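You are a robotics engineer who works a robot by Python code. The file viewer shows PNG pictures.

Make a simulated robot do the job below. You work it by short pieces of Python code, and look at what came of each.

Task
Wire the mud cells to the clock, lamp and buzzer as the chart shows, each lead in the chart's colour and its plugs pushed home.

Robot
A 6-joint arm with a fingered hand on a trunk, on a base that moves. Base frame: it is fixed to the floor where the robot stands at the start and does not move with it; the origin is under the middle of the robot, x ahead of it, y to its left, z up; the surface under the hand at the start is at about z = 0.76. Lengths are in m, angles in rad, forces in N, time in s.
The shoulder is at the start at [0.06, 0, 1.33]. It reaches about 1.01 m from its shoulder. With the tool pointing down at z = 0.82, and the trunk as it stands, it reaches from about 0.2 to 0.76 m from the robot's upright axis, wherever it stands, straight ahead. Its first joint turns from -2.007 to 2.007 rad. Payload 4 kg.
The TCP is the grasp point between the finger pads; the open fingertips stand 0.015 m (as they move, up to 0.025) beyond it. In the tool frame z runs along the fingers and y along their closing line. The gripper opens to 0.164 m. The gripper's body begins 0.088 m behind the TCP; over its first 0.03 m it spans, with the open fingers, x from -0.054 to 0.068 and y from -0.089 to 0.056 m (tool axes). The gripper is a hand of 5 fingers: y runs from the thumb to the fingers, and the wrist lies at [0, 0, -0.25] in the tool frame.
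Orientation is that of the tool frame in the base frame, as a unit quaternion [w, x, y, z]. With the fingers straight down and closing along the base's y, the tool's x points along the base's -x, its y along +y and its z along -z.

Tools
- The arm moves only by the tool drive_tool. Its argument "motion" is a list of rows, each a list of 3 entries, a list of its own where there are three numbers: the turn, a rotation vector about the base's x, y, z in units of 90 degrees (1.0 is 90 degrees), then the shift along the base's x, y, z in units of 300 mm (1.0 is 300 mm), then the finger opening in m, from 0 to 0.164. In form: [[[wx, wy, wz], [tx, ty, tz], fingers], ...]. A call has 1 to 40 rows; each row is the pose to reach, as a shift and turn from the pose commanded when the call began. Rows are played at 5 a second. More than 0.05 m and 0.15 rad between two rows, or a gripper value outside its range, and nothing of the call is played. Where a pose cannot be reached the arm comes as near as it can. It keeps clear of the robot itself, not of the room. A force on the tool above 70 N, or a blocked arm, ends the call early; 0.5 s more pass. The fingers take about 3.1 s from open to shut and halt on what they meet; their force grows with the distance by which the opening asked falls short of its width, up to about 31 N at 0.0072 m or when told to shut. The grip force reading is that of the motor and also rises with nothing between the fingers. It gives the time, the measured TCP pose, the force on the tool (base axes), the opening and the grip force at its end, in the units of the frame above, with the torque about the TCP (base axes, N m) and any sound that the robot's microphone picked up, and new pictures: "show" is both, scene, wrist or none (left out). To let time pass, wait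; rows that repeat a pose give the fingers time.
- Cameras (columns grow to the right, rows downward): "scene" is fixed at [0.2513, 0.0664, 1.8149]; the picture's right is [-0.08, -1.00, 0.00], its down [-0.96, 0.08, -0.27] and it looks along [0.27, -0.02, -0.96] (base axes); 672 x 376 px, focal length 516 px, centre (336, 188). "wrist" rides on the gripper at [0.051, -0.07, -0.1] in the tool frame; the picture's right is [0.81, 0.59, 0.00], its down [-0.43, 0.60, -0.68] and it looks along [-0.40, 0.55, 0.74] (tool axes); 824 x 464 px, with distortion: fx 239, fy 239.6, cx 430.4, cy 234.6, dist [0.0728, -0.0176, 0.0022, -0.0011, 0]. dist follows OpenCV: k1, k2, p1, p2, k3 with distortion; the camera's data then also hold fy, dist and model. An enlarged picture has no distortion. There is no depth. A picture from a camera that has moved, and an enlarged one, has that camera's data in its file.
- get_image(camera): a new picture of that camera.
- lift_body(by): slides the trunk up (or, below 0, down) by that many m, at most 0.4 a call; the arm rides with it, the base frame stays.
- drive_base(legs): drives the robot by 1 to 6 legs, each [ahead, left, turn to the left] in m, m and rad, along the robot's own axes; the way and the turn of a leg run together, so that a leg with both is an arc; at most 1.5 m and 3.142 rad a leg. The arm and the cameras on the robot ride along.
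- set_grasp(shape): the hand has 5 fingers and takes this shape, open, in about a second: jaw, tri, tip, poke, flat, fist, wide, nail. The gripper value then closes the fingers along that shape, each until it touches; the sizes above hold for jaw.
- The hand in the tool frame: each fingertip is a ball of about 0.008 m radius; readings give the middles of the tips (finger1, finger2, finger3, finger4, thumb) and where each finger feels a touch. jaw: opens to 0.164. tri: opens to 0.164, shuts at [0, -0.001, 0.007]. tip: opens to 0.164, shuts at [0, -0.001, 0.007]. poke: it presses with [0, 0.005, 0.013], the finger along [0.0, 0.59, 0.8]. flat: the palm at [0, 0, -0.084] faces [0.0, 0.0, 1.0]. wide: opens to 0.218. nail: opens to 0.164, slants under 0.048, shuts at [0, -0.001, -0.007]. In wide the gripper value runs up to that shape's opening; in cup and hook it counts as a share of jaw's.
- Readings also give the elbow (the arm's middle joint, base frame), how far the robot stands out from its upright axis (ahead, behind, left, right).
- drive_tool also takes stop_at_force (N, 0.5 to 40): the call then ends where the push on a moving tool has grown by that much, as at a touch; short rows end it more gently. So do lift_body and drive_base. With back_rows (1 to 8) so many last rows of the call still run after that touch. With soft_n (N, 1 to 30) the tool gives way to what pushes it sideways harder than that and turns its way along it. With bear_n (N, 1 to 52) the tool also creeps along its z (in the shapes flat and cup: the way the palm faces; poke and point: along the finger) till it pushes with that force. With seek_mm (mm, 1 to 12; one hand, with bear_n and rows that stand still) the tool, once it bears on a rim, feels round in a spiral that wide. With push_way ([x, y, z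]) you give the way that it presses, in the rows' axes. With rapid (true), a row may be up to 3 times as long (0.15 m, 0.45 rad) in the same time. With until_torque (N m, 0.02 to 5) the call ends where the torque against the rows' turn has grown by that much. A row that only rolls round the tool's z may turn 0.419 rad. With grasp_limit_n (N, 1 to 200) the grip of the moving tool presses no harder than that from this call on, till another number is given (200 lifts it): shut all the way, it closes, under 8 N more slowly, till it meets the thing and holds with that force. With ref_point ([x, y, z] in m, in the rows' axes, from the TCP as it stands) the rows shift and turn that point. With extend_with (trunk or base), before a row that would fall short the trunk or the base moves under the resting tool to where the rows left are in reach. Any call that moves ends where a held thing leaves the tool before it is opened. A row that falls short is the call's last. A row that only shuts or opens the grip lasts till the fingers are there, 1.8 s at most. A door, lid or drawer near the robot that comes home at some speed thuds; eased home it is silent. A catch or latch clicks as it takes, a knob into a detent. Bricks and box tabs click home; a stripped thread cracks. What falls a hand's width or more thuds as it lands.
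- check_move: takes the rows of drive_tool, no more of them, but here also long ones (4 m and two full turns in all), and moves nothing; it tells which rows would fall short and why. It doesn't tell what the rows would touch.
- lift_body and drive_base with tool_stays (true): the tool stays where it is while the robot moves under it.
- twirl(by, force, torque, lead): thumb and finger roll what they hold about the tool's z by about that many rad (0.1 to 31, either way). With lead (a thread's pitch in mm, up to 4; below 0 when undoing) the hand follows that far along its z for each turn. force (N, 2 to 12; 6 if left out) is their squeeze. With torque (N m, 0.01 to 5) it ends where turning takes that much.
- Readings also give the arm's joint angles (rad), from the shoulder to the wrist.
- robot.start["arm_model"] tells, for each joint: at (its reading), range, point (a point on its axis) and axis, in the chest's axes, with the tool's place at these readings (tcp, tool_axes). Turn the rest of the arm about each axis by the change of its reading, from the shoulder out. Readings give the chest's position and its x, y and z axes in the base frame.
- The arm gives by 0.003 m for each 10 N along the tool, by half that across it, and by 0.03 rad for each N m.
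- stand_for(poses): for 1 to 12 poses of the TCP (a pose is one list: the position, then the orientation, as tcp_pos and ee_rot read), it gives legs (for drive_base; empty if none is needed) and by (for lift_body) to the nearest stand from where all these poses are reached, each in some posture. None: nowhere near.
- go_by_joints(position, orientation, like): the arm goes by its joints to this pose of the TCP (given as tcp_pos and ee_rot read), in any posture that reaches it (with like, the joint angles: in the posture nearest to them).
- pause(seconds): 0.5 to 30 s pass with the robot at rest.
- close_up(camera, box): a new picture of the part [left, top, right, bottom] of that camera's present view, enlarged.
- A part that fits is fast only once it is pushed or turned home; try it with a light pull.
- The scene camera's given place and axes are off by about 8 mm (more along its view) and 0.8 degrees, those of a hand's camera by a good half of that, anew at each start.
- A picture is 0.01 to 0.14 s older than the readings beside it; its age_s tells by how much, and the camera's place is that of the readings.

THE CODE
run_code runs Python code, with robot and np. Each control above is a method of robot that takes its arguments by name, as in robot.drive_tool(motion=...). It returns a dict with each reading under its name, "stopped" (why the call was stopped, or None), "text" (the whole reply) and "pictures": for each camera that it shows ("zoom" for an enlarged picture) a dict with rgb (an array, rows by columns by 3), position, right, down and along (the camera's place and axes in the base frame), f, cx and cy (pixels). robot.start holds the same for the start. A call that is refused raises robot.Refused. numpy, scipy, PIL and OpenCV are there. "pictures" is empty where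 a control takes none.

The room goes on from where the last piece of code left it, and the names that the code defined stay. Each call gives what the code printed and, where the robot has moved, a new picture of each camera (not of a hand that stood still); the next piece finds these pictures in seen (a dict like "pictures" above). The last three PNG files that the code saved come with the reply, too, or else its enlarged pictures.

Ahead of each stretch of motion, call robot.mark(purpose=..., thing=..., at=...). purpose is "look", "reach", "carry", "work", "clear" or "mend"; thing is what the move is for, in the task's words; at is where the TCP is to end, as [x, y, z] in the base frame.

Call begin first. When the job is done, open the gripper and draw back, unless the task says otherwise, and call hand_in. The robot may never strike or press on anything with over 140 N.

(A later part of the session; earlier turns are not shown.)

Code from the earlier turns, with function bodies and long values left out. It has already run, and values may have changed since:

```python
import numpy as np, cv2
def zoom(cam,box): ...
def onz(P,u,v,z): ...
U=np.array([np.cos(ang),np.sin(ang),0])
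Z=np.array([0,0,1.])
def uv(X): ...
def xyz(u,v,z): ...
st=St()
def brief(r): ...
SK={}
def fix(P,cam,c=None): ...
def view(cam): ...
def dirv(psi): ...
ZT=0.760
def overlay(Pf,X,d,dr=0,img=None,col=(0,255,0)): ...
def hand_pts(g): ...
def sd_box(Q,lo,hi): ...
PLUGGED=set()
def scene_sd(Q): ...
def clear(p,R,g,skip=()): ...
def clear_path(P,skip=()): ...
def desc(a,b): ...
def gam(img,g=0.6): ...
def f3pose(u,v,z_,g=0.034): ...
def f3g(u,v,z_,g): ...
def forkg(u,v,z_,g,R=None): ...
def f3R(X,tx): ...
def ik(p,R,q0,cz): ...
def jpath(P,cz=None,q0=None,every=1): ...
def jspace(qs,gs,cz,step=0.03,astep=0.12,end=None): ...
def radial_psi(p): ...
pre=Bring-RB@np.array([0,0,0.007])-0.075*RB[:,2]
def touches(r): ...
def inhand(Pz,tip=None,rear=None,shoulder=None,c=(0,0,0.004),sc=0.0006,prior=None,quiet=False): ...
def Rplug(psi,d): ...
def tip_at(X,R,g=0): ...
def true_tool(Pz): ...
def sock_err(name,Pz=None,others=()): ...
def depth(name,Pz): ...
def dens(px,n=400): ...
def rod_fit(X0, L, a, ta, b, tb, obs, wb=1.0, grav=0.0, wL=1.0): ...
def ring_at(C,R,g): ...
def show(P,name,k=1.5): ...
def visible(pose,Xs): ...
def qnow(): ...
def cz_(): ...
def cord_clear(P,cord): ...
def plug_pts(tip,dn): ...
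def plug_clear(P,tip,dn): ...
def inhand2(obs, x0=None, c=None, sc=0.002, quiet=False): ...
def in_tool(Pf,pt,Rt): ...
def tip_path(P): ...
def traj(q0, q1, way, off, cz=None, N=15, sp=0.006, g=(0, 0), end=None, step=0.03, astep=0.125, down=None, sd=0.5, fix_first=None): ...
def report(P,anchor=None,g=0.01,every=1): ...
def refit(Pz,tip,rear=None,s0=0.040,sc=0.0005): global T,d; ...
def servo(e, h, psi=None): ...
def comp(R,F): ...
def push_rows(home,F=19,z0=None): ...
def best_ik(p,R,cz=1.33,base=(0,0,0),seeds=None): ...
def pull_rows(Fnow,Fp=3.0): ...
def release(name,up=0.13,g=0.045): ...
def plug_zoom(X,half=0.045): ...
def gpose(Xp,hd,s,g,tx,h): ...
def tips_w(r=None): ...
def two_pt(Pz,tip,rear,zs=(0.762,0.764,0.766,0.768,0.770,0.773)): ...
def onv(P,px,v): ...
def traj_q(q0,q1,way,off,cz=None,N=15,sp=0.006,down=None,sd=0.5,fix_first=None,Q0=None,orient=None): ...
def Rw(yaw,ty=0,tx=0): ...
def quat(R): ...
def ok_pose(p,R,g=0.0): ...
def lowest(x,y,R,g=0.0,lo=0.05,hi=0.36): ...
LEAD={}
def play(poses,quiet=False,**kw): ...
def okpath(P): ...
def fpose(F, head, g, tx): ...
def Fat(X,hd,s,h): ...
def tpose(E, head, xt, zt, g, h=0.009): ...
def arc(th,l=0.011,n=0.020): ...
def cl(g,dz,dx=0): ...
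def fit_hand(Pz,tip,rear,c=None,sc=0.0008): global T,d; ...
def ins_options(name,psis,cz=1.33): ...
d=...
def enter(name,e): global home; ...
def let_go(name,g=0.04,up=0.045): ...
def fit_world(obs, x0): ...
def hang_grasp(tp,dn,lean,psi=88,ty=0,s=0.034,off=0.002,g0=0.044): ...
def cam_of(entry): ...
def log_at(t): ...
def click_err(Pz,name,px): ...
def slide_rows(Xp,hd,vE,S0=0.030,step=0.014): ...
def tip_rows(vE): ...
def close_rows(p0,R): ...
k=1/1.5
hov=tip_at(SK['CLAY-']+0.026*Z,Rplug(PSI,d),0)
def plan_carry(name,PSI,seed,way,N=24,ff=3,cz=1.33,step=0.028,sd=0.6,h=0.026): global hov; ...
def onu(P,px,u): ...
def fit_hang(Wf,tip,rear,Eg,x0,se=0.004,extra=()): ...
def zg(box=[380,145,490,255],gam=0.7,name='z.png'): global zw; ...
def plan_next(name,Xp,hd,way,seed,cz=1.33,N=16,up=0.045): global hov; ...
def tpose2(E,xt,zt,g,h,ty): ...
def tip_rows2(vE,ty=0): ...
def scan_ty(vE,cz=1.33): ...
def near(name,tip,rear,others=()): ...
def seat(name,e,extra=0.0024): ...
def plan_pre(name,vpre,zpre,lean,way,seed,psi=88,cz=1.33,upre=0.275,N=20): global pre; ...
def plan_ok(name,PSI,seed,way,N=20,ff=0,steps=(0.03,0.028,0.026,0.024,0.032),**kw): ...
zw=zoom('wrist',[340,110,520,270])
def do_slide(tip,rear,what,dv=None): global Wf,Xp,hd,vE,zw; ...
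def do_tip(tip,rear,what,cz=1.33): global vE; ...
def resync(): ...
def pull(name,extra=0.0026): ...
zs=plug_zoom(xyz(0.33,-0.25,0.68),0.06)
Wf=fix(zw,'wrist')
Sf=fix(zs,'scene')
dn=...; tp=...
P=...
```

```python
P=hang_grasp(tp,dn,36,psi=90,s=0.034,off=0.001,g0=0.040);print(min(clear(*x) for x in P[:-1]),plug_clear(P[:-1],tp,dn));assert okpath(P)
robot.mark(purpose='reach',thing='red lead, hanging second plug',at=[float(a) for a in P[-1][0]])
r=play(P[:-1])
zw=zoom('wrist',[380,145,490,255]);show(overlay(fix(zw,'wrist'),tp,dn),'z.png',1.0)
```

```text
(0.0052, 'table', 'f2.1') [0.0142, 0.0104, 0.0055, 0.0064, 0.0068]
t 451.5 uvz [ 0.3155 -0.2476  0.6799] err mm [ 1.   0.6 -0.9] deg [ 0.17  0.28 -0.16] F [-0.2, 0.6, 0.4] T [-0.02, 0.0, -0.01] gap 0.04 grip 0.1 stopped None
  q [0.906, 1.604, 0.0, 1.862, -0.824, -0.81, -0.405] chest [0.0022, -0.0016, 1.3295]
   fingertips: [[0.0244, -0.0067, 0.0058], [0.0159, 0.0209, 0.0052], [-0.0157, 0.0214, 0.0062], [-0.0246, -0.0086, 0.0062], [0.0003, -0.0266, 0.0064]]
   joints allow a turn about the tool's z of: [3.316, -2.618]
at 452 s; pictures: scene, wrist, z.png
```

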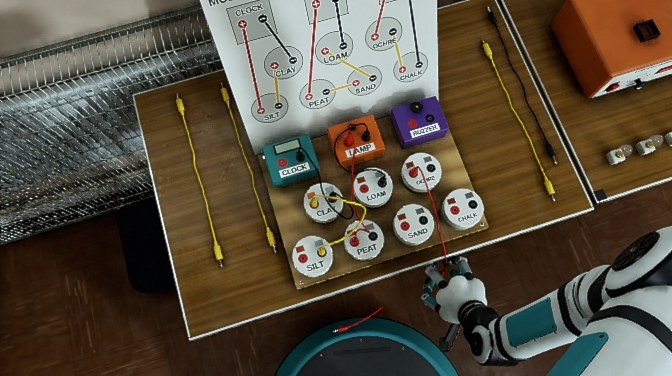

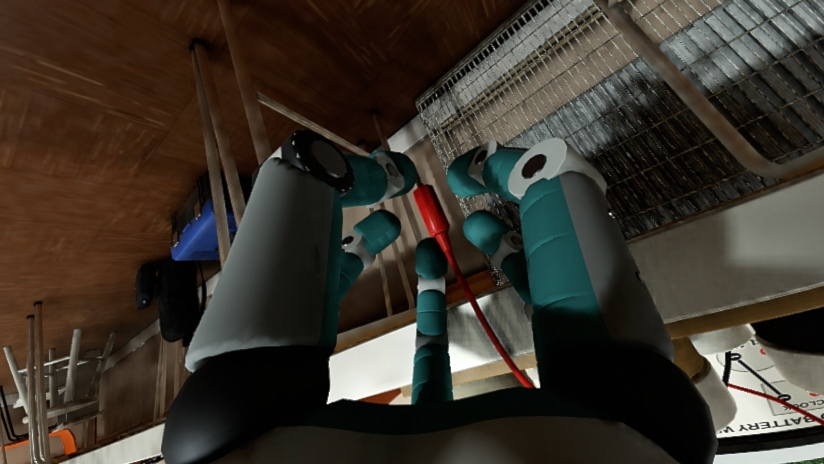

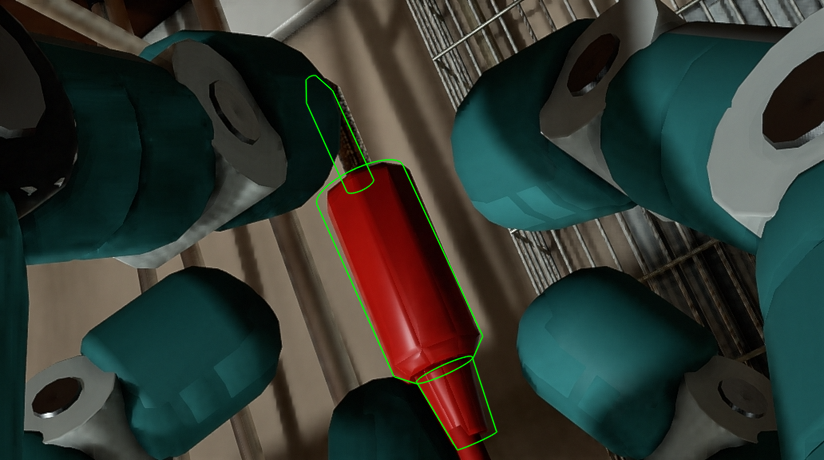

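```python
p0,R0=st.p.copy(),st.R.copy()
r=play([(p0+0.002*U,R0,0.030),(p0+0.002*U,R0,0.0)],grasp_limit_n=15,quiet=True)
if r['grip_force']<10 if 'grip_force' in r else False: pass
view('wrist');zg(gam=0.7);brief(r);print([k_ for k_ in r.keys()])
```

```text
t 453.6 uvz [ 0.3167 -0.2463  0.6808] err mm [-0.1  1.7 -0. ] deg [ 0.17  0.28 -0.16] F [0.5, -0.2, 0.7] T [0.0, 0.03, -0.03] gap 0.0079 grip 14.4 stopped None
  q [0.899, 1.602, 0.0, 1.864, -0.819, -0.812, -0.401] chest [0.0022, -0.0016, 1.3295]
   fingertips: [[0.0114, -0.0035, 0.008], [0.0071, 0.0101, 0.0069], [-0.0074, 0.0101, 0.0059], [-0.0119, -0.0042, 0.0067], [0.0003, -0.0122, 0.0061]]
   touch: [[0.0063, -0.0007, 0.0083], [0.0048, 0.0063, 0.0056], [-0.0046, 0.0069, 0.0057], [-0.0062, -0.0026, 0.0076], [0.0004, -0.0071, 0.0095]]
   joints allow a turn about the tool's z of: [3.316, -2.618]
['stopped', 'text', 'clock', 'tcp_pos', 'ee_rot', 'force', 'torque', 'finger_gap', 'finger_force', 'shape', 'fingertips', 'touch', 'joint angles', 'elbow', "joints allow a turn about the tool's z of", 'trunk travel left (down, up)', 'robot x, y, heading', 'stands out', 'chest position', 'chest axes', 'pictures']
at 454 s; pictures: scene, wrist, z.png
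```

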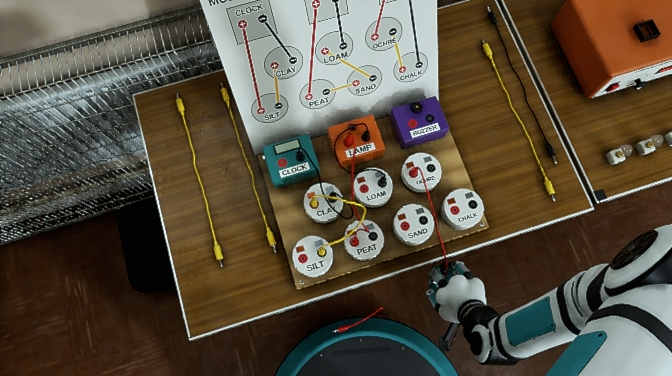

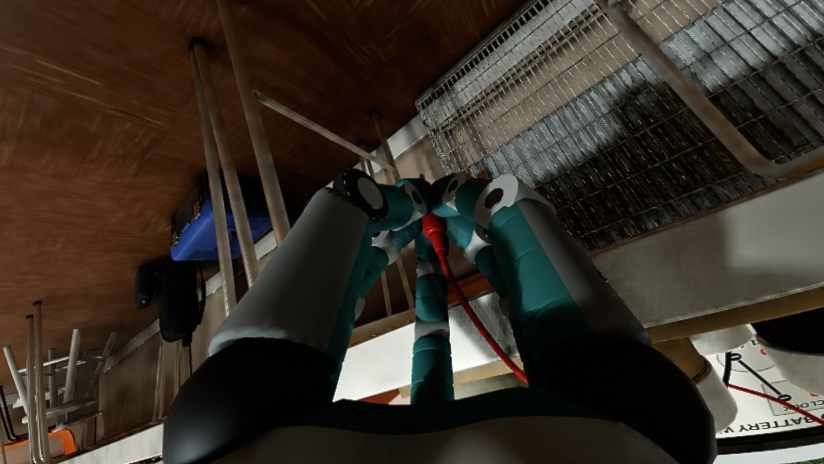

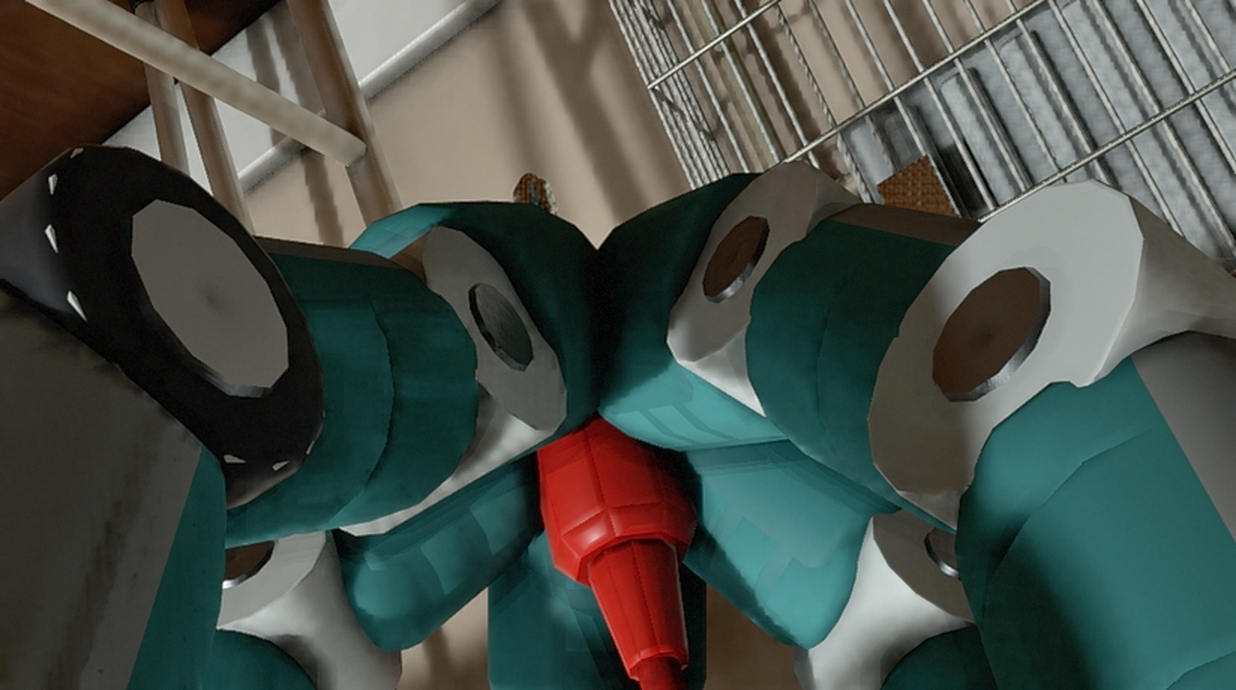

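```python
fit_hand(zw,(531*k,175*k),(657*k,662*k))
ins_options('BUZZER+',[120,140,160,180,200])
PSI=165
way=[xyz(0.303,-0.248,0.665),xyz(0.290,-0.25,0.74),xyz(0.295,-0.26,0.83),xyz(0.33,-0.28,0.895),xyz(0.42,-0.305,0.915),xyz(0.52,-0.31,0.905),xyz(0.595,-0.285,0.875)]
P=plan_ok('BUZZER+',PSI,[0.45,1.2,0,1.3,0.7,0.6,-2.2],way,N=22);report(P,'OCHRE+',every=2);jpath(P,every=3)
```

```text
T [ 0.0004 -0.0111  0.0372] d [ 0.011 -0.362  0.932] tilt 21.2 sd [0.0003 0.0003 0.0007 0.009  0.0148] cost 0.1
 s of fingers [0.0298, 0.0358, 0.0369, 0.031, 0.0286] world dir [ 0.25  0.01 -0.97]
120 (0.0026, 'BUZZERtop', 'f3.0') [[0.33, 1.21, 0.0, 1.45, 0.87, 0.42, -1.87], [0.33, 1.21, 0.0, 1.45, -2.28, -0.42, 1.27]]
140 (-0.001, 'BUZZERtop', 'f4.0') [[0.35, 1.27, 0.0, 1.32, 0.68, 0.61, -2.02], [0.35, 1.27, 0.0, 1.32, -2.46, -0.61, 1.12]]
160 (-0.0043, 'BUZZERtop', 'f4.0') [[0.35, 1.34, 0.0, 1.16, 0.52, 0.79, -2.19], [0.35, 1.34, 0.0, 1.16, -2.62, -0.79, 0.95]]
180 (-0.0041, 'BUZZERtop', 'f4.0') [[0.33, 1.42, 0.0, 0.98, 0.39, 0.97, -2.38], [0.33, 1.42, 0.0, 0.98, -2.75, -0.97, 0.76]]
200 (-0.0025, 'BUZZERtop', 'f5.0') [[0.3, 1.5, 0.0, 0.79, 0.27, 1.14, -2.59]]
end q [ 0.34  1.25  0.    1.2   0.48  0.86 -2.22]
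min clear (0.0167, 'table', 'f3.1') 22 rows
max dq 0.11 max e 0.0001 min margin 0.26
0 [ 0.318 -0.247  0.65 ] (0.0167, 'table', 'f3.1') D 0.262 dir [ 0.2   0.01 -0.98] win [0.8 0.  0.5]
2 [ 0.293 -0.249  0.696] (0.026, 'table', 'f3.1') D 0.249 dir [-0.01 -0.02 -1.  ] win [0.9 0.1 0.3]
4 [ 0.289 -0.251  0.755] (0.0407, 'table', 'f3.0') D 0.226 dir [-0.15 -0.08 -0.99] win [1.  0.2 0.2]
6 [ 0.292 -0.258  0.813] (0.0683, 'CHALK', 'f3.0') D 0.213 dir [-0.25 -0.13 -0.96] win [1.  0.3 0.1]
8 [ 0.309 -0.27   0.868] (0.0859, 'CHALK', 'f3.0') D 0.205 dir [-0.29 -0.15 -0.95] win [1.  0.3 0. ]
10 [ 0.351 -0.287  0.903] (0.1039, 'CHALK', 'f3.0') D 0.185 dir [-0.28 -0.15 -0.95] win [0.9 0.3 0. ]
12 [ 0.408 -0.302  0.914] (0.1128, 'CHALK', 'f5.0') D 0.158 dir [-0.24 -0.15 -0.96] win [0.9 0.4 0.1]
14 [ 0.467 -0.311  0.912] (0.097, 'plugOCHRE+', 'f2.0') D 0.135 dir [-0.19 -0.13 -0.97] win [0.8 0.6 0.1]
16 [ 0.527 -0.309  0.903] (0.0839, 'plugOCHRE+', 'f2.0') D 0.124 dir [-0.13 -0.09 -0.99] win [0.7 0.7 0.2]
18 [ 0.577 -0.294  0.886] (0.0786, 'plugOCHRE+', 'f1.0') D 0.119 dir [-0.07 -0.06 -1.  ] win [0.5 0.8 0.3]
20 [ 0.613 -0.273  0.857] (0.0423, 'BUZZERtop', 'f4.0') D 0.117 dir [-0.01 -0.01 -1.  ] win [0.3 0.9 0.3]
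21 [ 0.62  -0.267  0.848] (0.0326, 'BUZZERtop', 'f4.0') D 0.117 dir [-0. -0. -1.] win [0.2 0.9 0.4]
0 [ 0.89  1.57  1.9  -0.78 -0.76 -0.43] dq 0.05 e 0.0000 margin 0.65 elbow [ 0.21 -0.33  1.29] wrist [ 0.17 -0.25  0.9 ]
3 [ 0.73  1.25  2.15 -0.5  -0.47 -0.63] dq 0.11 e 0.0000 margin 0.42 elbow [ 0.26 -0.3   1.41] wrist [ 0.22 -0.25  1.  ]
6 [ 0.59  0.94  2.29 -0.23 -0.21 -0.84] dq 0.10 e 0.0000 margin 0.28 elbow [ 0.27 -0.24  1.51] wrist [ 0.27 -0.24  1.1 ]
9 [ 0.53  0.72  2.28  0.02  0.06 -1.09] dq 0.11 e 0.0000 margin 0.28 elbow [ 0.25 -0.19  1.57] wrist [ 0.32 -0.26  1.18]
12 [ 0.48  0.73  2.07  0.23  0.28 -1.38] dq 0.09 e 0.0000 margin 0.49 elbow [ 0.26 -0.19  1.57] wrist [ 0.39 -0.3   1.2 ]
15 [ 0.44  0.87  1.77  0.37  0.5  -1.68] dq 0.11 e 0.0000 margin 0.79 elbow [ 0.29 -0.2   1.53] wrist [ 0.47 -0.34  1.19]
18 [ 0.39  1.06  1.46  0.44  0.71 -1.99] dq 0.10 e 0.0000 margin 0.70 elbow [ 0.32 -0.2   1.47] wrist [ 0.54 -0.36  1.16]
21 [ 0.34  1.25  1.2   0.48  0.86 -2.22] dq 0.05 e 0.0000 margin 0.56 elbow [ 0.35 -0.2   1.41] wrist [ 0.59 -0.36  1.12]
max dq 0.11 max e 0.0001 min margin 0.26
at 455 s; pictures: scene, wrist
```

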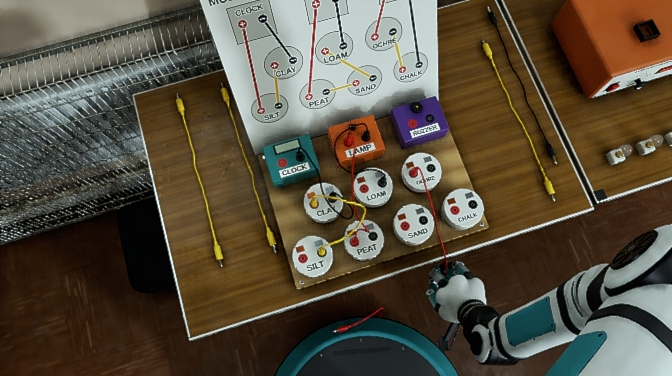

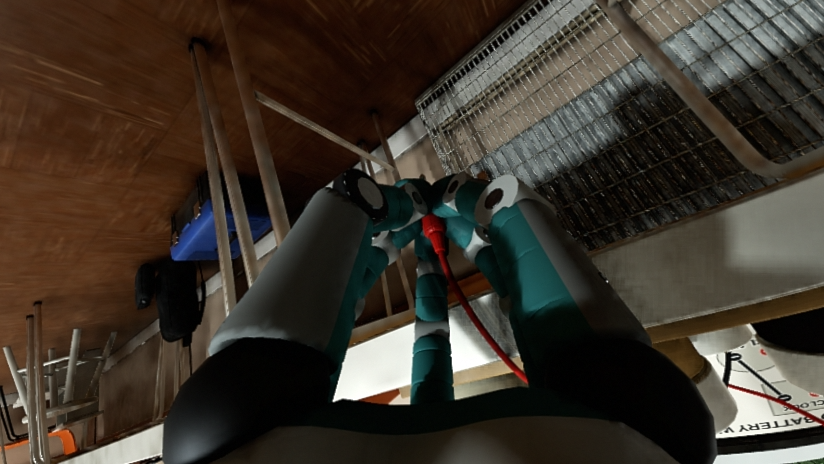

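```python
G=np.array([[u_,v_,z_] for u_ in np.arange(0.61,0.67,0.001) for v_ in np.arange(-0.31,-0.26,0.001) for z_ in np.arange(0.81,0.85,0.001)])
sd=scene_sd(G)['BUZZERtop'];I=G[sd<=0];print(I.min(0),I.max(0))
zb=zoom('scene',[390,90,450,150]);show(zb,'zb.png',1.5)
for ps in range(40,131,10):
    x=tip_at(SK['BUZZER+']-0.018*Z,Rplug(ps,d),0.006);print(ps,clear(*x,skip=('BUZZER',)),best_ik(x[0],x[1],seeds=[[0.33,1.2,0,1.5,0.9,0.3,-1.6]]))
```

```text
[ 0.634 -0.296  0.823] [ 0.655 -0.275  0.838]
40 (0.003, 'BUZZERtop', 'f2.0') (np.float64(0.0), np.float64(-0.88), [0.12, 1.17, 0.0, 1.57, 1.99, -0.21, -1.49])
50 (0.0042, 'BUZZERtop', 'f2.0') (np.float64(0.0), np.float64(-0.97), [0.14, 1.16, 0.0, 1.6, 1.86, -0.13, -1.56])
60 (0.0037, 'BUZZERtop', 'f3.0') (np.float64(0.0), np.float64(-0.95), [0.17, 1.16, 0.0, 1.61, 1.75, -0.06, -1.64])
70 (0.0026, 'BUZZERtop', 'f3.0') (np.float64(0.0), np.float64(-0.95), [0.2, 1.15, 0.0, 1.61, 1.31, 0.02, -1.39])
80 (0.0018, 'BUZZERtop', 'f3.0') (np.float64(0.0), np.float64(-0.96), [0.23, 1.16, 0.0, 1.6, 1.34, 0.09, -1.61])
90 (0.0014, 'BUZZERtop', 'f3.0') (np.float64(0.0), np.float64(-0.98), [0.26, 1.17, 0.0, 1.58, 1.22, 0.17, -1.68])
100 (0.0013, 'BUZZERtop', 'f3.0') (np.float64(0.0), np.float64(-1.02), [0.29, 1.18, 0.0, 1.55, 1.09, 0.25, -1.74])
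110 (0.0017, 'BUZZERtop', 'f3.0') (np.float64(0.0), np.float64(-1.06), [0.31, 1.19, 0.0, 1.51, 0.98, 0.34, -1.8])
120 (0.0026, 'BUZZERtop', 'f3.0') (np.float64(0.0), np.float64(-0.99), [0.33, 1.21, 0.0, 1.45, 0.87, 0.42, -1.87])
130 (0.0015, 'BUZZERtop', 'f4.0') (np.float64(0.0), np.float64(-0.9), [0.34, 1.24, 0.0, 1.39, 0.77, 0.51, -1.94])
at 455 s; pictures: zb.png
```

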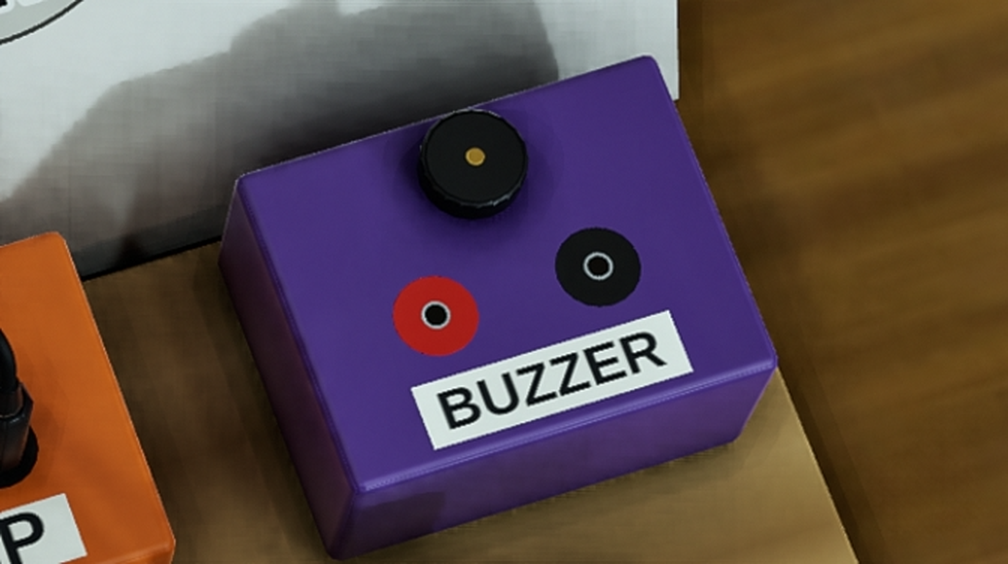

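```python
Sb=fix(zb,'scene');print(uv(onz(Sb,436*k,315*k,0.822)),uv(SK['BUZZER+']))
for z_ in (0.828,0.830,0.833): print(z_,uv(onz(Sb,475*k,157*k,z_)),'base front',uv(onz(Sb,488*k,216*k,0.821)),'top front',uv(onz(Sb,486*k,203*k,z_)))
def snd_clear(x,c=(0.646,-0.286),r0=0.0115,zt=0.832):
    p,R,g=x;H,lab=hand_pts(g);Q=uv(p+H[:,:3]@R.T);dr=np.hypot(Q[:,0]-c[0],Q[:,1]-c[1])-r0;dz=Q[:,2]-zt
    s=np.where((dr>0)&(dz>0),np.hypot(dr,dz),np.maximum(dr,dz))-H[:,3];return round(float(s.min()),4),lab[s.argmin()]
for ps in range(100,201,15):
    x=tip_at(SK['BUZZER+']-0.018*Z,Rplug(ps,d),0.006);print(ps,snd_clear(x),snd_clear((x[0],x[1],0.03)),clear(*x,skip=('BUZZER','BUZZERtop')))
```

```text
[ 0.62   -0.2667  0.822 ] [ 0.6198 -0.2665  0.8221]
0.828 [ 0.6505 -0.286   0.828 ] base front [ 0.639 -0.286  0.821] top front [ 0.6394 -0.2846  0.828 ]
0.83 [ 0.6497 -0.2854  0.83  ] base front [ 0.639 -0.286  0.821] top front [ 0.6387 -0.284   0.83  ]
0.833 [ 0.6485 -0.2845  0.833 ] base front [ 0.639 -0.286  0.821] top front [ 0.6375 -0.2831  0.833 ]
100 (0.0045, 'f3.0') (0.0021, 'f3.0') (0.0281, 'plugOCHRE+', 'cam')
115 (0.0053, 'f3.0') (0.0028, 'f3.0') (0.0371, 'OCHRE', 'f5.1')
130 (0.004, 'f4.0') (-0.0024, 'f4.0') (0.0386, 'OCHRE', 'f1.1')
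145 (0.0016, 'f4.0') (-0.0068, 'f4.0') (0.0386, 'OCHRE', 'f1.1')
160 (0.0004, 'f4.0') (-0.0071, 'f4.0') (0.0408, 'OCHRE', 'f1.1')
175 (0.0004, 'f4.0') (-0.0071, 'f4.0') (0.0449, 'OCHRE', 'f1.1')
190 (0.0015, 'f4.0') (-0.0037, 'f4.0') (0.047, 'chart', 'f4.2')
at 455 s; pictures: none, as the robot has not moved
```

```python
_sd0=scene_sd
def scene_sd(Q):
    o=_sd0(Q);dr=np.hypot(Q[:,0]-0.6500,Q[:,1]+0.2858)-0.0115;dz=Q[:,2]-0.8302
    o['BUZZERtop']=np.where((dr>0)&(dz>0),np.hypot(dr,dz),np.maximum(dr,dz));return o
for ps in range(100,201,10):
    x=tip_at(SK['BUZZER+']-0.018*Z,Rplug(ps,d),0.006);print(ps,clear(*x,skip=('BUZZER',)),clear(x[0]+0.002*Z,x[1],0.022,skip=('BUZZER',)),clear(x[0]+0.002*Z,x[1],0.03,skip=('BUZZER',)))
```

```text
100 (0.0081, 'BUZZERtop', 'f3.0') (0.0063, 'BUZZERtop', 'f3.0') (0.0062, 'BUZZERtop', 'f3.0')
110 (0.0084, 'BUZZERtop', 'f3.0') (0.0067, 'BUZZERtop', 'f3.0') (0.0066, 'BUZZERtop', 'f3.0')
120 (0.009, 'BUZZERtop', 'f3.0') (0.0072, 'BUZZERtop', 'f4.0') (0.0064, 'BUZZERtop', 'f4.0')
130 (0.008, 'BUZZERtop', 'f4.0') (0.0043, 'BUZZERtop', 'f4.0') (0.0028, 'BUZZERtop', 'f4.0')
140 (0.0065, 'BUZZERtop', 'f4.0') (0.0019, 'BUZZERtop', 'f4.0') (-0.0002, 'BUZZERtop', 'f4.0')
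150 (0.0051, 'BUZZERtop', 'f4.0') (0.0002, 'BUZZERtop', 'f4.0') (-0.0023, 'BUZZERtop', 'f4.0')
160 (0.0042, 'BUZZERtop', 'f4.0') (-0.0008, 'BUZZERtop', 'f4.0') (-0.003, 'BUZZERtop', 'f4.0')
170 (0.0038, 'BUZZERtop', 'f4.0') (-0.0009, 'BUZZERtop', 'f4.0') (-0.0031, 'BUZZERtop', 'f4.0')
180 (0.0038, 'BUZZERtop', 'f4.0') (-0.0001, 'BUZZERtop', 'f4.0') (-0.0025, 'BUZZERtop', 'f4.0')
190 (0.0044, 'BUZZERtop', 'f4.0') (0.0015, 'BUZZERtop', 'f4.0') (-0.0007, 'BUZZERtop', 'f4.0')
200 (0.0051, 'BUZZERtop', 'f5.0') (0.0028, 'BUZZERtop', 'f5.0') (0.0016, 'BUZZERtop', 'f5.0')
at 455 s; pictures: none, as the robot has not moved
```

```python
PSI=124
P=plan_ok('BUZZER+',PSI,[0.33,1.15,0,1.5,0.8,0.45,-1.87],way,N=22);report(P,'OCHRE+',every=4)
robot.mark(purpose='carry',thing='red lead, second plug to BUZZER+',at=[float(a) for a in hov[0]])
r=play(P);zg(gam=0.8)
```

```text
end q [ 0.33  1.12  0.    1.5   0.78  0.48 -1.84]
min clear (0.0171, 'table', 'f2.1') 21 rows
max dq 0.15 max e 0.0001 min margin 0.21
0 [ 0.318 -0.247  0.65 ] (0.0171, 'table', 'f2.1') D 0.262 dir [ 0.2   0.02 -0.98] win [ 0.8 -0.   0.5]
4 [ 0.289 -0.252  0.761] (0.0456, 'table', 'f2.0') D 0.226 dir [-0.13 -0.04 -0.99] win [1.  0.  0.2]
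8 [ 0.313 -0.273  0.873] (0.0902, 'CHALK', 'f3.0') D 0.207 dir [-0.24 -0.1  -0.97] win [1.  0.  0.1]
12 [ 0.417 -0.304  0.914] (0.1126, 'CHALK', 'f5.0') D 0.157 dir [-0.19 -0.11 -0.98] win [1.  0.1 0.2]
16 [ 0.538 -0.307  0.9  ] (0.0795, 'plugOCHRE+', 'f1.0') D 0.123 dir [-0.09 -0.07 -0.99] win [0.9 0.3 0.3]
20 [ 0.62  -0.267  0.848] (0.0424, 'BUZZERtop', 'f4.0') D 0.117 dir [-0. -0. -1.] win [0.8 0.5 0.4]
t 460.3 uvz [ 0.6175 -0.2675  0.8868] err mm [0.1 0.8 0. ] deg [0.24 0.05 0.35] F [0.7, 0.0, 0.8] T [-0.02, 0.01, -0.01] gap 0.0087 grip 14.8 stopped None
  q [0.337, 1.11, 0.0, 1.508, 0.78, 0.489, -1.85] chest [0.0019, -0.0005, 1.3298]
   fingertips: [[0.0098, -0.0036, 0.0061], [0.007, 0.0089, 0.0059], [-0.0065, 0.0092, 0.0057], [-0.0118, -0.0042, 0.0057], [0.0003, -0.0114, 0.0065]]
   touch: [[0.0045, -0.0018, 0.0055], [0.0039, 0.0054, 0.0052], [-0.0053, 0.006, 0.0059], [-0.0074, -0.0019, 0.0074], [-0.0008, -0.0058, 0.0069]]
   joints allow a turn about the tool's z of: [4.887, -1.047]
at 460 s; pictures: scene, wrist, z.png
```

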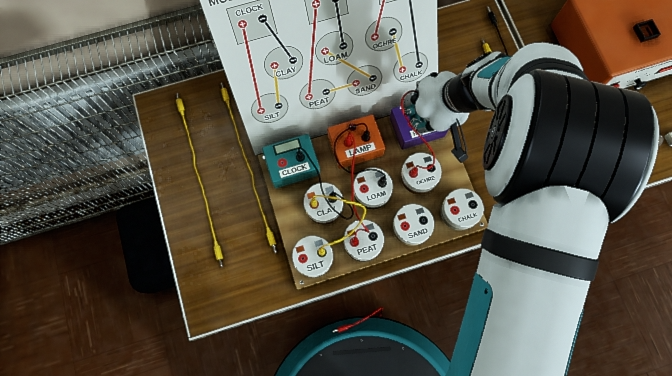

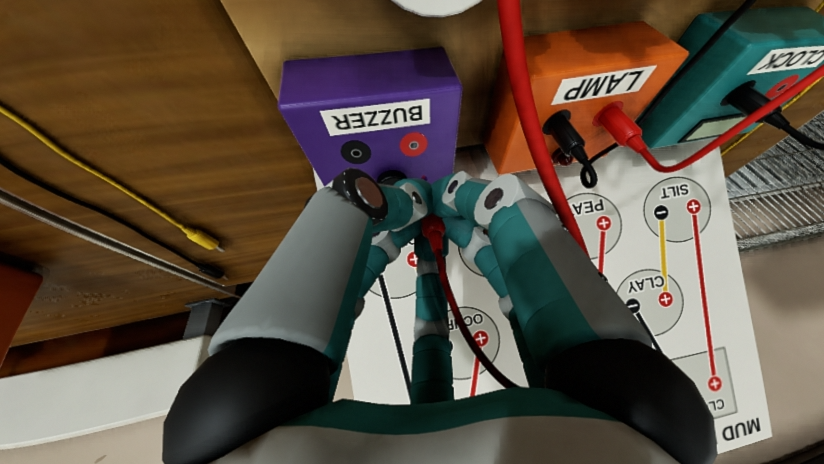

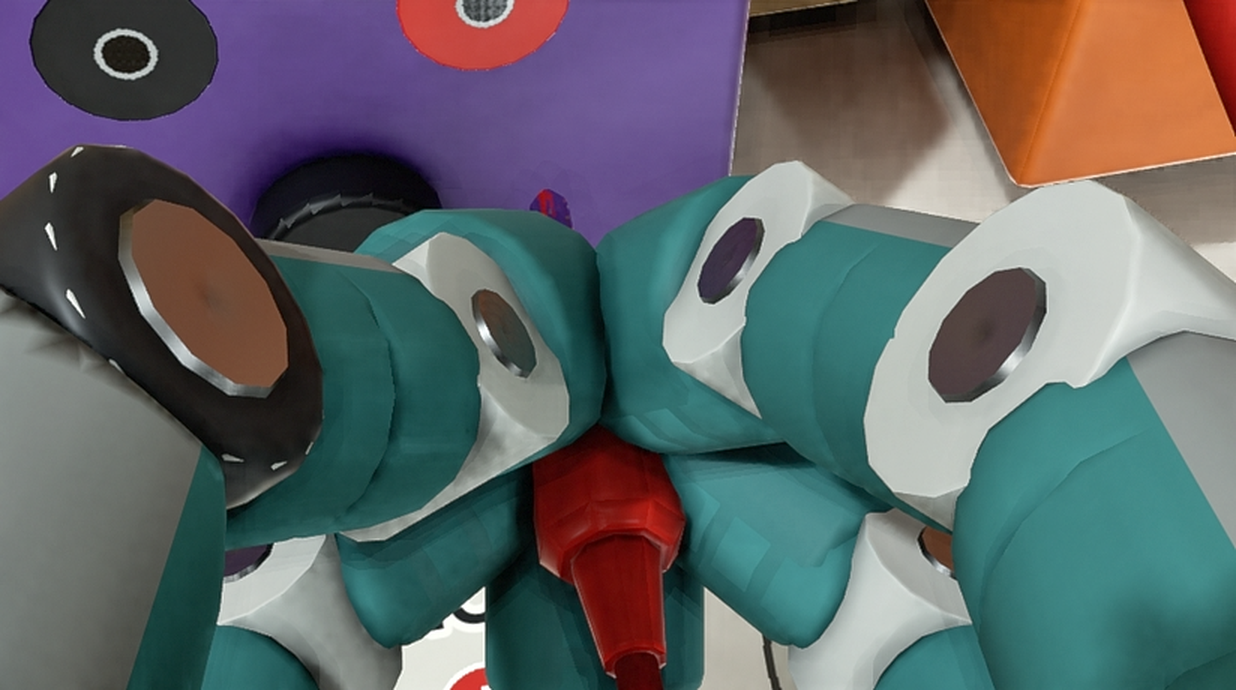

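```python
near('BUZZER+',(547,191),(635,662),['BUZZER-'])
x=tip_at(SK['BUZZER+']-0.018*Z,Rplug(PSI,d),0.006);print(clear(*x,skip=('BUZZER',)),clear(*x))
```

```text
T [ 0.0004 -0.0085  0.0377] d [ 0.029 -0.28   0.96 ] tilt 16.3 sd [0.0003 0.0004 0.0007 0.0086 0.0126] cost 0.3
 s of fingers [0.0314, 0.0352, 0.0358, 0.0323, 0.0291] world dir [ 0.06  0.07 -1.  ]
BUZZER+ d(uv) mm [-0.5  1. ] R 9.42 q 1.0 | BUZZER- d(uv) mm [-0.5  1. ] R 9.44 q 1.0 | 
tip - socket mm [ 2.56  2.33 25.57] seen dir [ 0.0416  0.0759 -0.9962]
(0.0265, 'BUZZERtop', 'f4.0')
t 461.3 uvz [ 0.6187 -0.2665  0.8656] err mm [ 1.9  1.4 -1. ] deg [-0.36  0.13  0.37] F [0.0, -0.8, -0.7] T [-0.06, 0.0, 0.01] gap 0.0087 grip 14.9 stopped None
  q [0.297, 1.145, 0.0, 1.477, 0.593, 0.433, -1.651] chest [0.0021, -0.0003, 1.3298]
   fingertips: [[0.0091, -0.0033, 0.0062], [0.007, 0.0089, 0.0059], [-0.0065, 0.0092, 0.0057], [-0.0118, -0.0042, 0.0057], [0.0003, -0.0114, 0.0065]]
   touch: [[0.0049, -0.0016, 0.006], [0.0048, 0.0058, 0.0052], [-0.0054, 0.0061, 0.0064], [-0.0068, -0.0018, 0.0072], [0.0002, -0.0059, 0.0065]]
   joints allow a turn about the tool's z of: [4.538, -1.396]
(0.0092, 'BUZZERtop', 'f3.0') (0.0019, 'BUZZER', 'f5.0')
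at 461 s; pictures: scene, wrist, z.png
```

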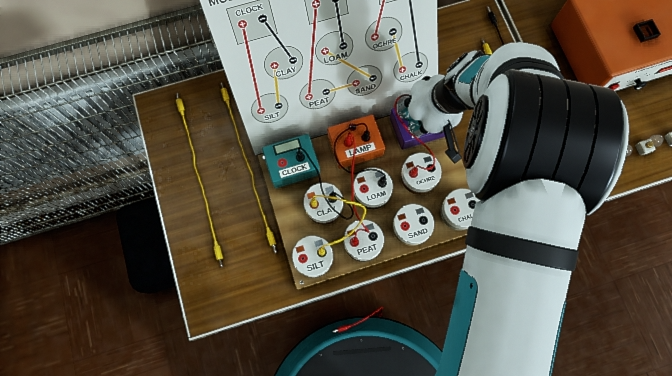

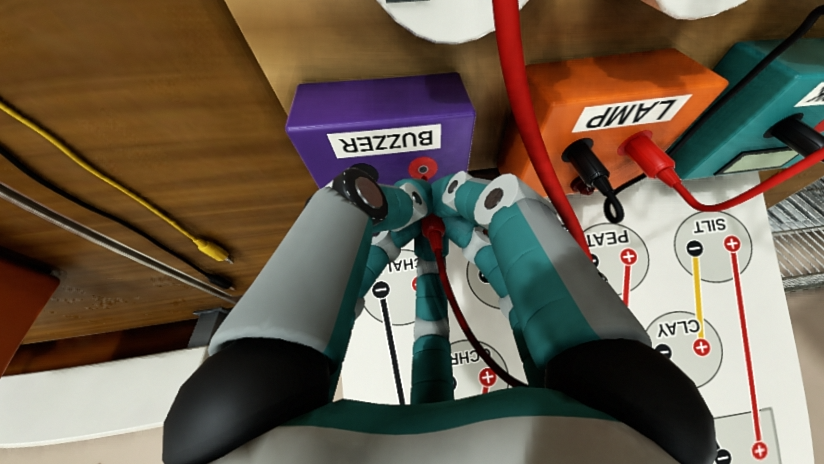

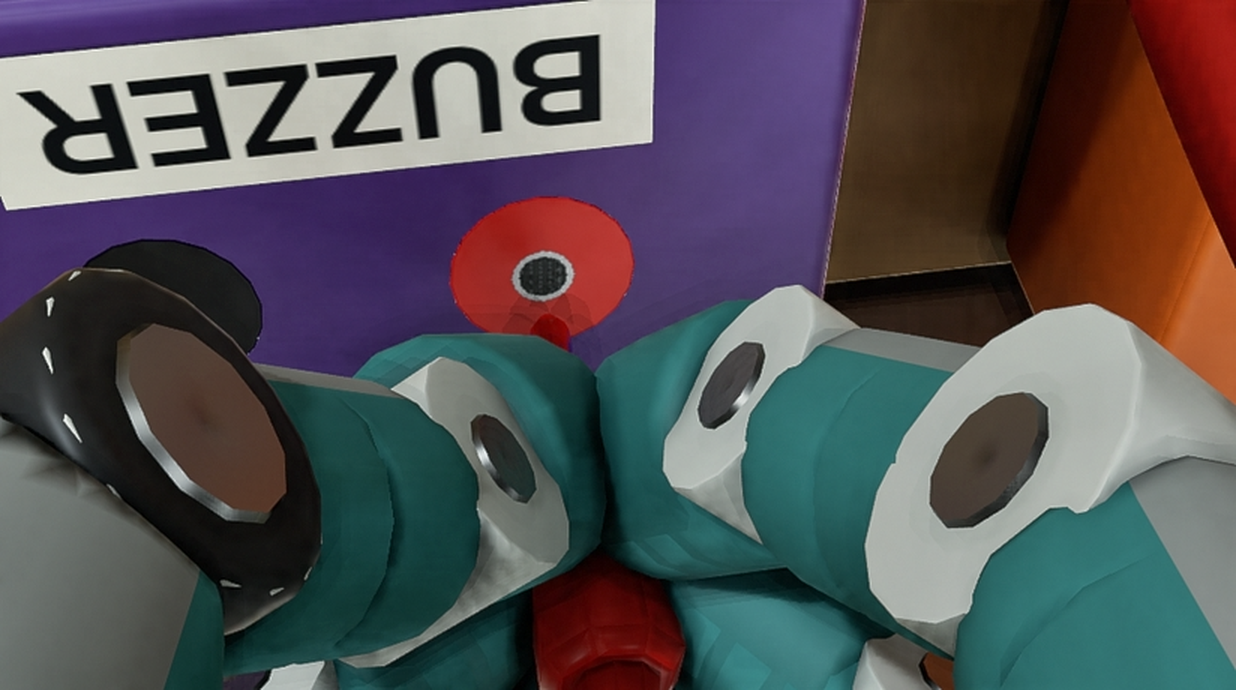

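```python
refit(zw,(548*k,316*k),s0=0.033)
e=click_err(zw,'BUZZER+',(543*k,275*k))
ok=seat('BUZZER+',e,0.0022);zg([380,125,490,235],gam=0.9)
```

```text
T [ 0.0005 -0.0084  0.0377] d [ 0.03  -0.275  0.961] tilt 16.1 moved mm [0.1 0.2 0. ] cost 0.0
tip - socket mm [0.86 0.04 5.08] socket vs map [-2.6  1.1  0. ]
t 463.0 uvz [ 0.6179 -0.2666  0.8499] err mm [2.  1.2 0.4] deg [-0.12  0.06  0.13] F [0.2, 0.4, 3.5] T [0.01, 0.0, 0.0] gap 0.0088 grip 14.8 stopped None
  q [0.297, 1.185, 0.0, 1.45, 0.609, 0.422, -1.669] chest [0.0018, -0.0004, 1.3298]
   fingertips: [[0.0091, -0.0033, 0.0062], [0.007, 0.0089, 0.0059], [-0.0065, 0.0092, 0.0057], [-0.0118, -0.0042, 0.0057], [0.0003, -0.0114, 0.0065]]
   touch: [[0.0048, -0.0026, 0.0061], [0.0047, 0.0049, 0.0051], [-0.005, 0.006, 0.0063], [-0.0068, -0.0018, 0.0072], [0.0004, -0.0065, 0.007]]
   joints allow a turn about the tool's z of: [4.712, -1.222]
left to home mm 6.0
t 464.4 uvz [ 0.6161 -0.2675  0.8425] err mm [-0.1 -0.5  4.5] deg [-0.25  0.1   0.27] F [-1.6, 0.5, 12.0] T [0.02, 0.02, 0.0] gap 0.0091 grip 21.9 stopped None
  q [0.297, 1.206, 0.0, 1.433, 0.616, 0.419, -1.677] chest [0.0013, 0.0, 1.3294]
   fingertips: [[0.0098, -0.0038, 0.0058], [0.007, 0.0089, 0.0059], [-0.0065, 0.0092, 0.0057], [-0.0103, -0.0029, 0.0053], [0.0004, -0.0105, 0.0054]]
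   touch: [[0.0055, -0.0008, 0.0058], [0.0041, 0.0041, 0.0054], [-0.0038, 0.0057, 0.0048], [-0.0071, -0.0027, 0.0059], [0.0004, -0.0064, 0.0062]]
   joints allow a turn about the tool's z of: [4.712, -1.222]
   heard: snap
snap True
tip - socket (model) mm [ -0.1  -0.5 -18.9]
t 465.5 uvz [ 0.6162 -0.2674  0.843 ] err mm [ 0.5 -0.2 -1.3] deg [-0.31  0.25  0.27] F [0.9, -0.5, -2.1] T [-0.02, 0.03, -0.02] gap 0.0091 grip 21.8 stopped None
  q [0.297, 1.201, 0.0, 1.438, 0.613, 0.419, -1.672] chest [0.0028, 0.0004, 1.3291]
   fingertips: [[0.0098, -0.0038, 0.0058], [0.0073, 0.0076, 0.0055], [-0.0065, 0.0092, 0.0057], [-0.0112, -0.004, 0.0051], [0.0004, -0.0105, 0.0054]]
   touch: [[0.0044, -0.0006, 0.006], [0.0038, 0.0054, 0.0047], [-0.0047, 0.0058, 0.0049], [-0.0071, -0.0016, 0.0053], [0.0006, -0.0062, 0.0061]]
   joints allow a turn about the tool's z of: [4.712, -1.222]
tip - socket (model) mm [ -1.4   0.7 -18.2]
at 466 s; pictures: scene, wrist, z.png
```

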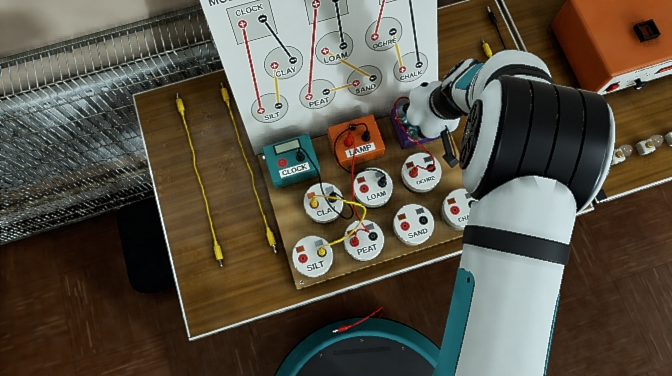

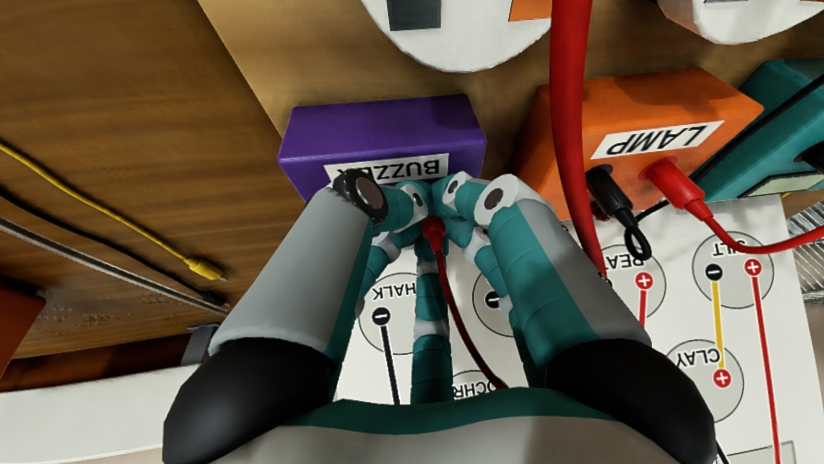

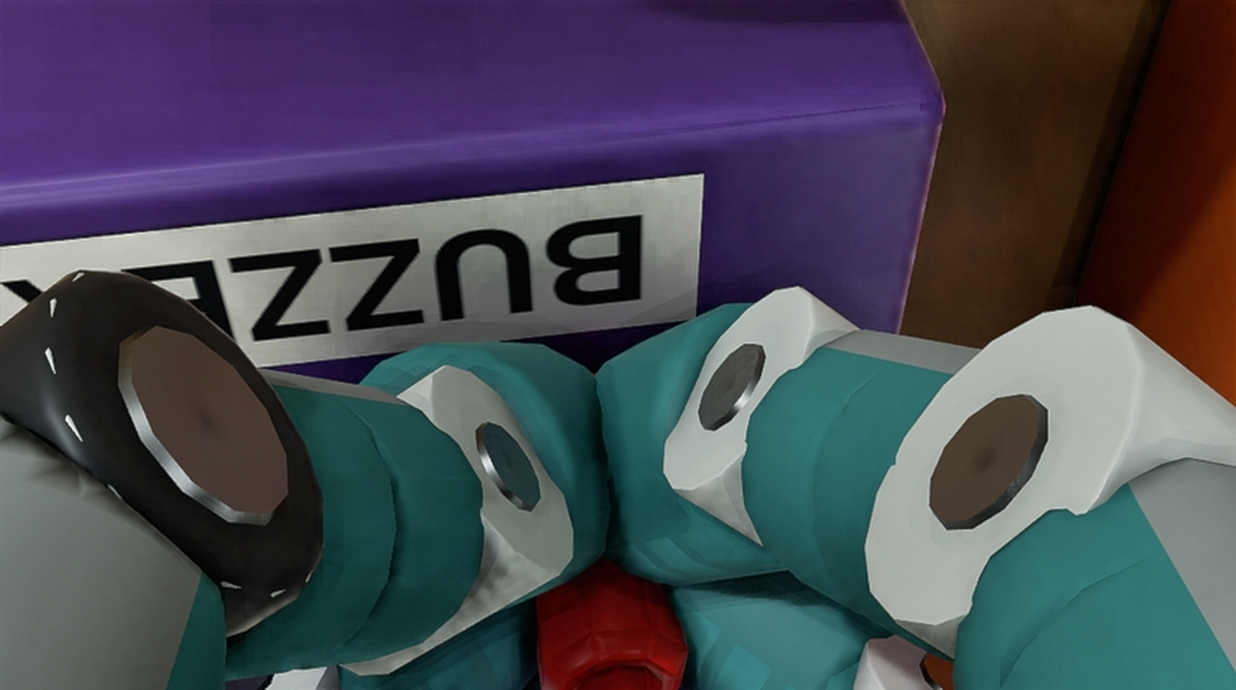

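```python
def let_go(name,g=0.04,up=0.05):
    PLUGGED.add(name);p,R=st.p.copy(),st.R.copy()
    return [(p,R,0.022),(p+0.008*Z,R,0.032),(p+0.026*Z-0.003*R[:,2],R,g),(p+up*Z-0.008*R[:,2],R,g)]
for nm in ('Y4','K3'):
    X_,h_=LEAD[nm];print(nm,uv(X_).round(4),round(h_,1))
    for cz in (1.33,1.25,1.15,1.05):
        for tx in (24,18,12):
            x=fpose(Fat(X_,h_,0.060,0.0092),h_,0.03,tx);print('  ',cz,tx,best_ik(x[0],x[1],cz=cz,seeds=[[0.53,1.65,0,0.7,-0.3,1.14,-0.56]]))
```

```text
Y4 [ 0.3855 -0.5057  0.766 ] 178.9
   1.33 24 (np.float64(0.0), np.float64(-0.16), [0.58, 1.78, 0.0, 0.43, -0.31, 1.25, -0.64])
   1.33 18 (np.float64(0.0), np.float64(-0.38), [0.61, 1.63, 0.0, 0.72, -0.26, 1.04, -0.65])
   1.33 12 (np.float64(0.0), np.float64(-0.54), [0.64, 1.54, 0.0, 0.88, -0.21, 0.87, -0.7])
   1.25 24 (np.float64(0.0), np.float64(-0.24), [0.58, 1.47, 0.0, 0.82, -0.32, 1.18, -0.62])
   1.25 18 (np.float64(0.0), np.float64(-0.39), [0.61, 1.39, 0.0, 0.97, -0.27, 1.02, -0.65])
   1.25 12 (np.float64(0.0), np.float64(-0.53), [0.64, 1.32, 0.0, 1.09, -0.2, 0.88, -0.7])
   1.15 24 (np.float64(0.0), np.float64(-0.2), [0.58, 1.23, 0.0, 1.02, -0.31, 1.22, -0.63])
   1.15 18 (np.float64(0.0), np.float64(-0.33), [0.61, 1.16, 0.0, 1.14, -0.26, 1.08, -0.67])
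   1.15 12 (np.float64(0.0), np.float64(-0.46), [0.64, 1.1, 0.0, 1.24, -0.19, 0.95, -0.72])
   1.05 24 (np.float64(0.0), np.float64(-0.1), [0.58, 1.04, 0.0, 1.1, -0.3, 1.32, -0.66])
   1.05 18 (np.float64(0.0), np.float64(-0.22), [0.61, 0.97, 0.0, 1.21, -0.24, 1.19, -0.7])
   1.05 12 (np.float64(0.0), np.float64(-0.34), [0.64, 0.91, 0.0, 1.3, -0.18, 1.07, -0.75])
K3 [ 0.461  -0.5421  0.766 ] 178.0
   1.33 24 (np.float64(0.072), np.float64(0.03), [0.54, 1.91, 0.0, 0.1, -0.26, 1.45, -0.66])
   1.33 18 (np.float64(0.052), np.float64(-0.05), [0.57, 1.91, 0.0, 0.1, -0.21, 1.36, -0.69])
   1.33 12 (np.float64(0.032), np.float64(-0.07), [0.59, 1.92, 0.0, 0.1, -0.15, 1.28, -0.73])
   1.25 24 (np.float64(0.045), np.float64(0.13), [0.54, 1.82, 0.0, 0.1, -0.26, 1.54, -0.68])
   1.25 18 (np.float64(0.025), np.float64(0.04), [0.57, 1.82, 0.0, 0.1, -0.21, 1.46, -0.71])
   1.25 12 (np.float64(0.002), np.float64(-0.05), [0.59, 1.8, 0.0, 0.13, -0.15, 1.36, -0.74])
   1.15 24 (np.float64(0.022), np.float64(0.16), [0.54, 1.6, 0.0, 0.28, -0.27, 1.58, -0.69])
   1.15 18 (np.float64(0.0), np.float64(0.05), [0.57, 1.55, 0.0, 0.37, -0.22, 1.46, -0.71])
   1.15 12 (np.float64(0.0), np.float64(-0.18), [0.59, 1.38, 0.0, 0.69, -0.16, 1.23, -0.72])
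   1.05 24 (np.float64(0.013), np.float64(0.33), [0.54, 1.53, 0.0, 0.18, -0.28, 1.75, -0.74])
   1.05 18 (np.float64(0.0), np.float64(0.08), [0.57, 1.3, 0.0, 0.58, -0.22, 1.49, -0.72])
   1.05 12 (np.float64(0.0), np.float64(-0.1), [0.59, 1.18, 0.0, 0.79, -0.15, 1.32, -0.73])
at 466 s; pictures: none, as the robot has not moved
```

```python
Xp,hd=LEAD['Y4'];Xp=xyz(0.3870,-0.5050,ZT+0.006)
def plan_next(name,Xp,hd,way,seed,cz=1.33,N=16,up=0.05,tx=24):
    global hov
    L=let_go(name,up=up);hov=fpose(Fat(Xp,hd,0.060,0.03),hd,0.032,tx)
    q1=ik(hov[0],hov[1],np.array(seed,float),cz)[0];q0=ik(L[-1][0],L[-1][1],qnow(),cz)[0];print('hover q',q1.round(2))
    Q=traj_q(q0,q1,list(way)+[hov[0]+0.05*Z],np.zeros(3),cz=cz,N=N)
    keep=st.p.copy();st.p=L[-1][0].copy()
    try: P=jspace(Q,np.linspace(0.04,0.032,len(Q)),cz,step=0.04,astep=0.135,end=hov)
    finally: st.p=keep
    return L+P
P=plan_next('BUZZER+',Xp,hd,[xyz(0.605,-0.29,0.945),xyz(0.53,-0.40,0.94),xyz(0.45,-0.49,0.885)],[0.6,1.6,0,0.7,-0.3,1.1,-0.64],tx=22)
print([clear(*x) for x in P[:4]]);clear_path(P[3:]);jpath(P,every=0);assert okpath(P)
robot.mark(purpose='clear',thing='plug in BUZZER+',at=[float(a) for a in P[3][0]])
r=play(P[:6],quiet=True);show(view('wrist'),'w.png',1.0)
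robot.mark(purpose='reach',thing='yellow lead for CHALK+ to OCHRE-',at=[float(a) for a in hov[0]])
r=play(P[6:])
zw=zoom('wrist',[340,110,520,270]);Wf=fix(zw,'wrist');show(overlay(Wf,Xp,dirv(hd)),'o.png',1.5)
show(zoom('scene',[250,80,490,290]),'b.png',1.5)
```

```text
hover q [ 0.59  1.62  0.    0.67 -0.3   1.14 -0.63]
[(0.0001, 'plugBUZZER+', 'f3.0'), (0.005, 'plugBUZZER+', 'f3.0'), (0.012, 'plugBUZZER+', 'f3.0'), (0.0248, 'plugBUZZER+', 'f5.0')]
min clearance (0.0205, 'table', 'f2.0', 12) of 13 rows
max dq 0.14 max e 0.0001 min margin 0.27
t 471.0 uvz [ 0.4307 -0.5058  0.8029] err mm [-0.7 -0.1 -0.4] deg [-0.01  0.36 -0.22] F [1.1, -0.3, 0.9] T [-0.02, 0.02, 0.01] gap 0.0319 grip 0.0 stopped None
  q [0.588, 1.616, 0.0, 0.681, -0.3, 1.143, -0.628] chest [0.0029, -0.0018, 1.3289]
   fingertips: [[0.0226, -0.0082, 0.0058], [0.0146, 0.02, 0.0065], [-0.0144, 0.0205, 0.0074], [-0.0227, -0.0085, 0.0059], [-0.0003, -0.0235, 0.0069]]
   joints allow a turn about the tool's z of: [3.491, -2.269]
at 471 s; pictures: scene, wrist, w.png, o.png, b.png
```

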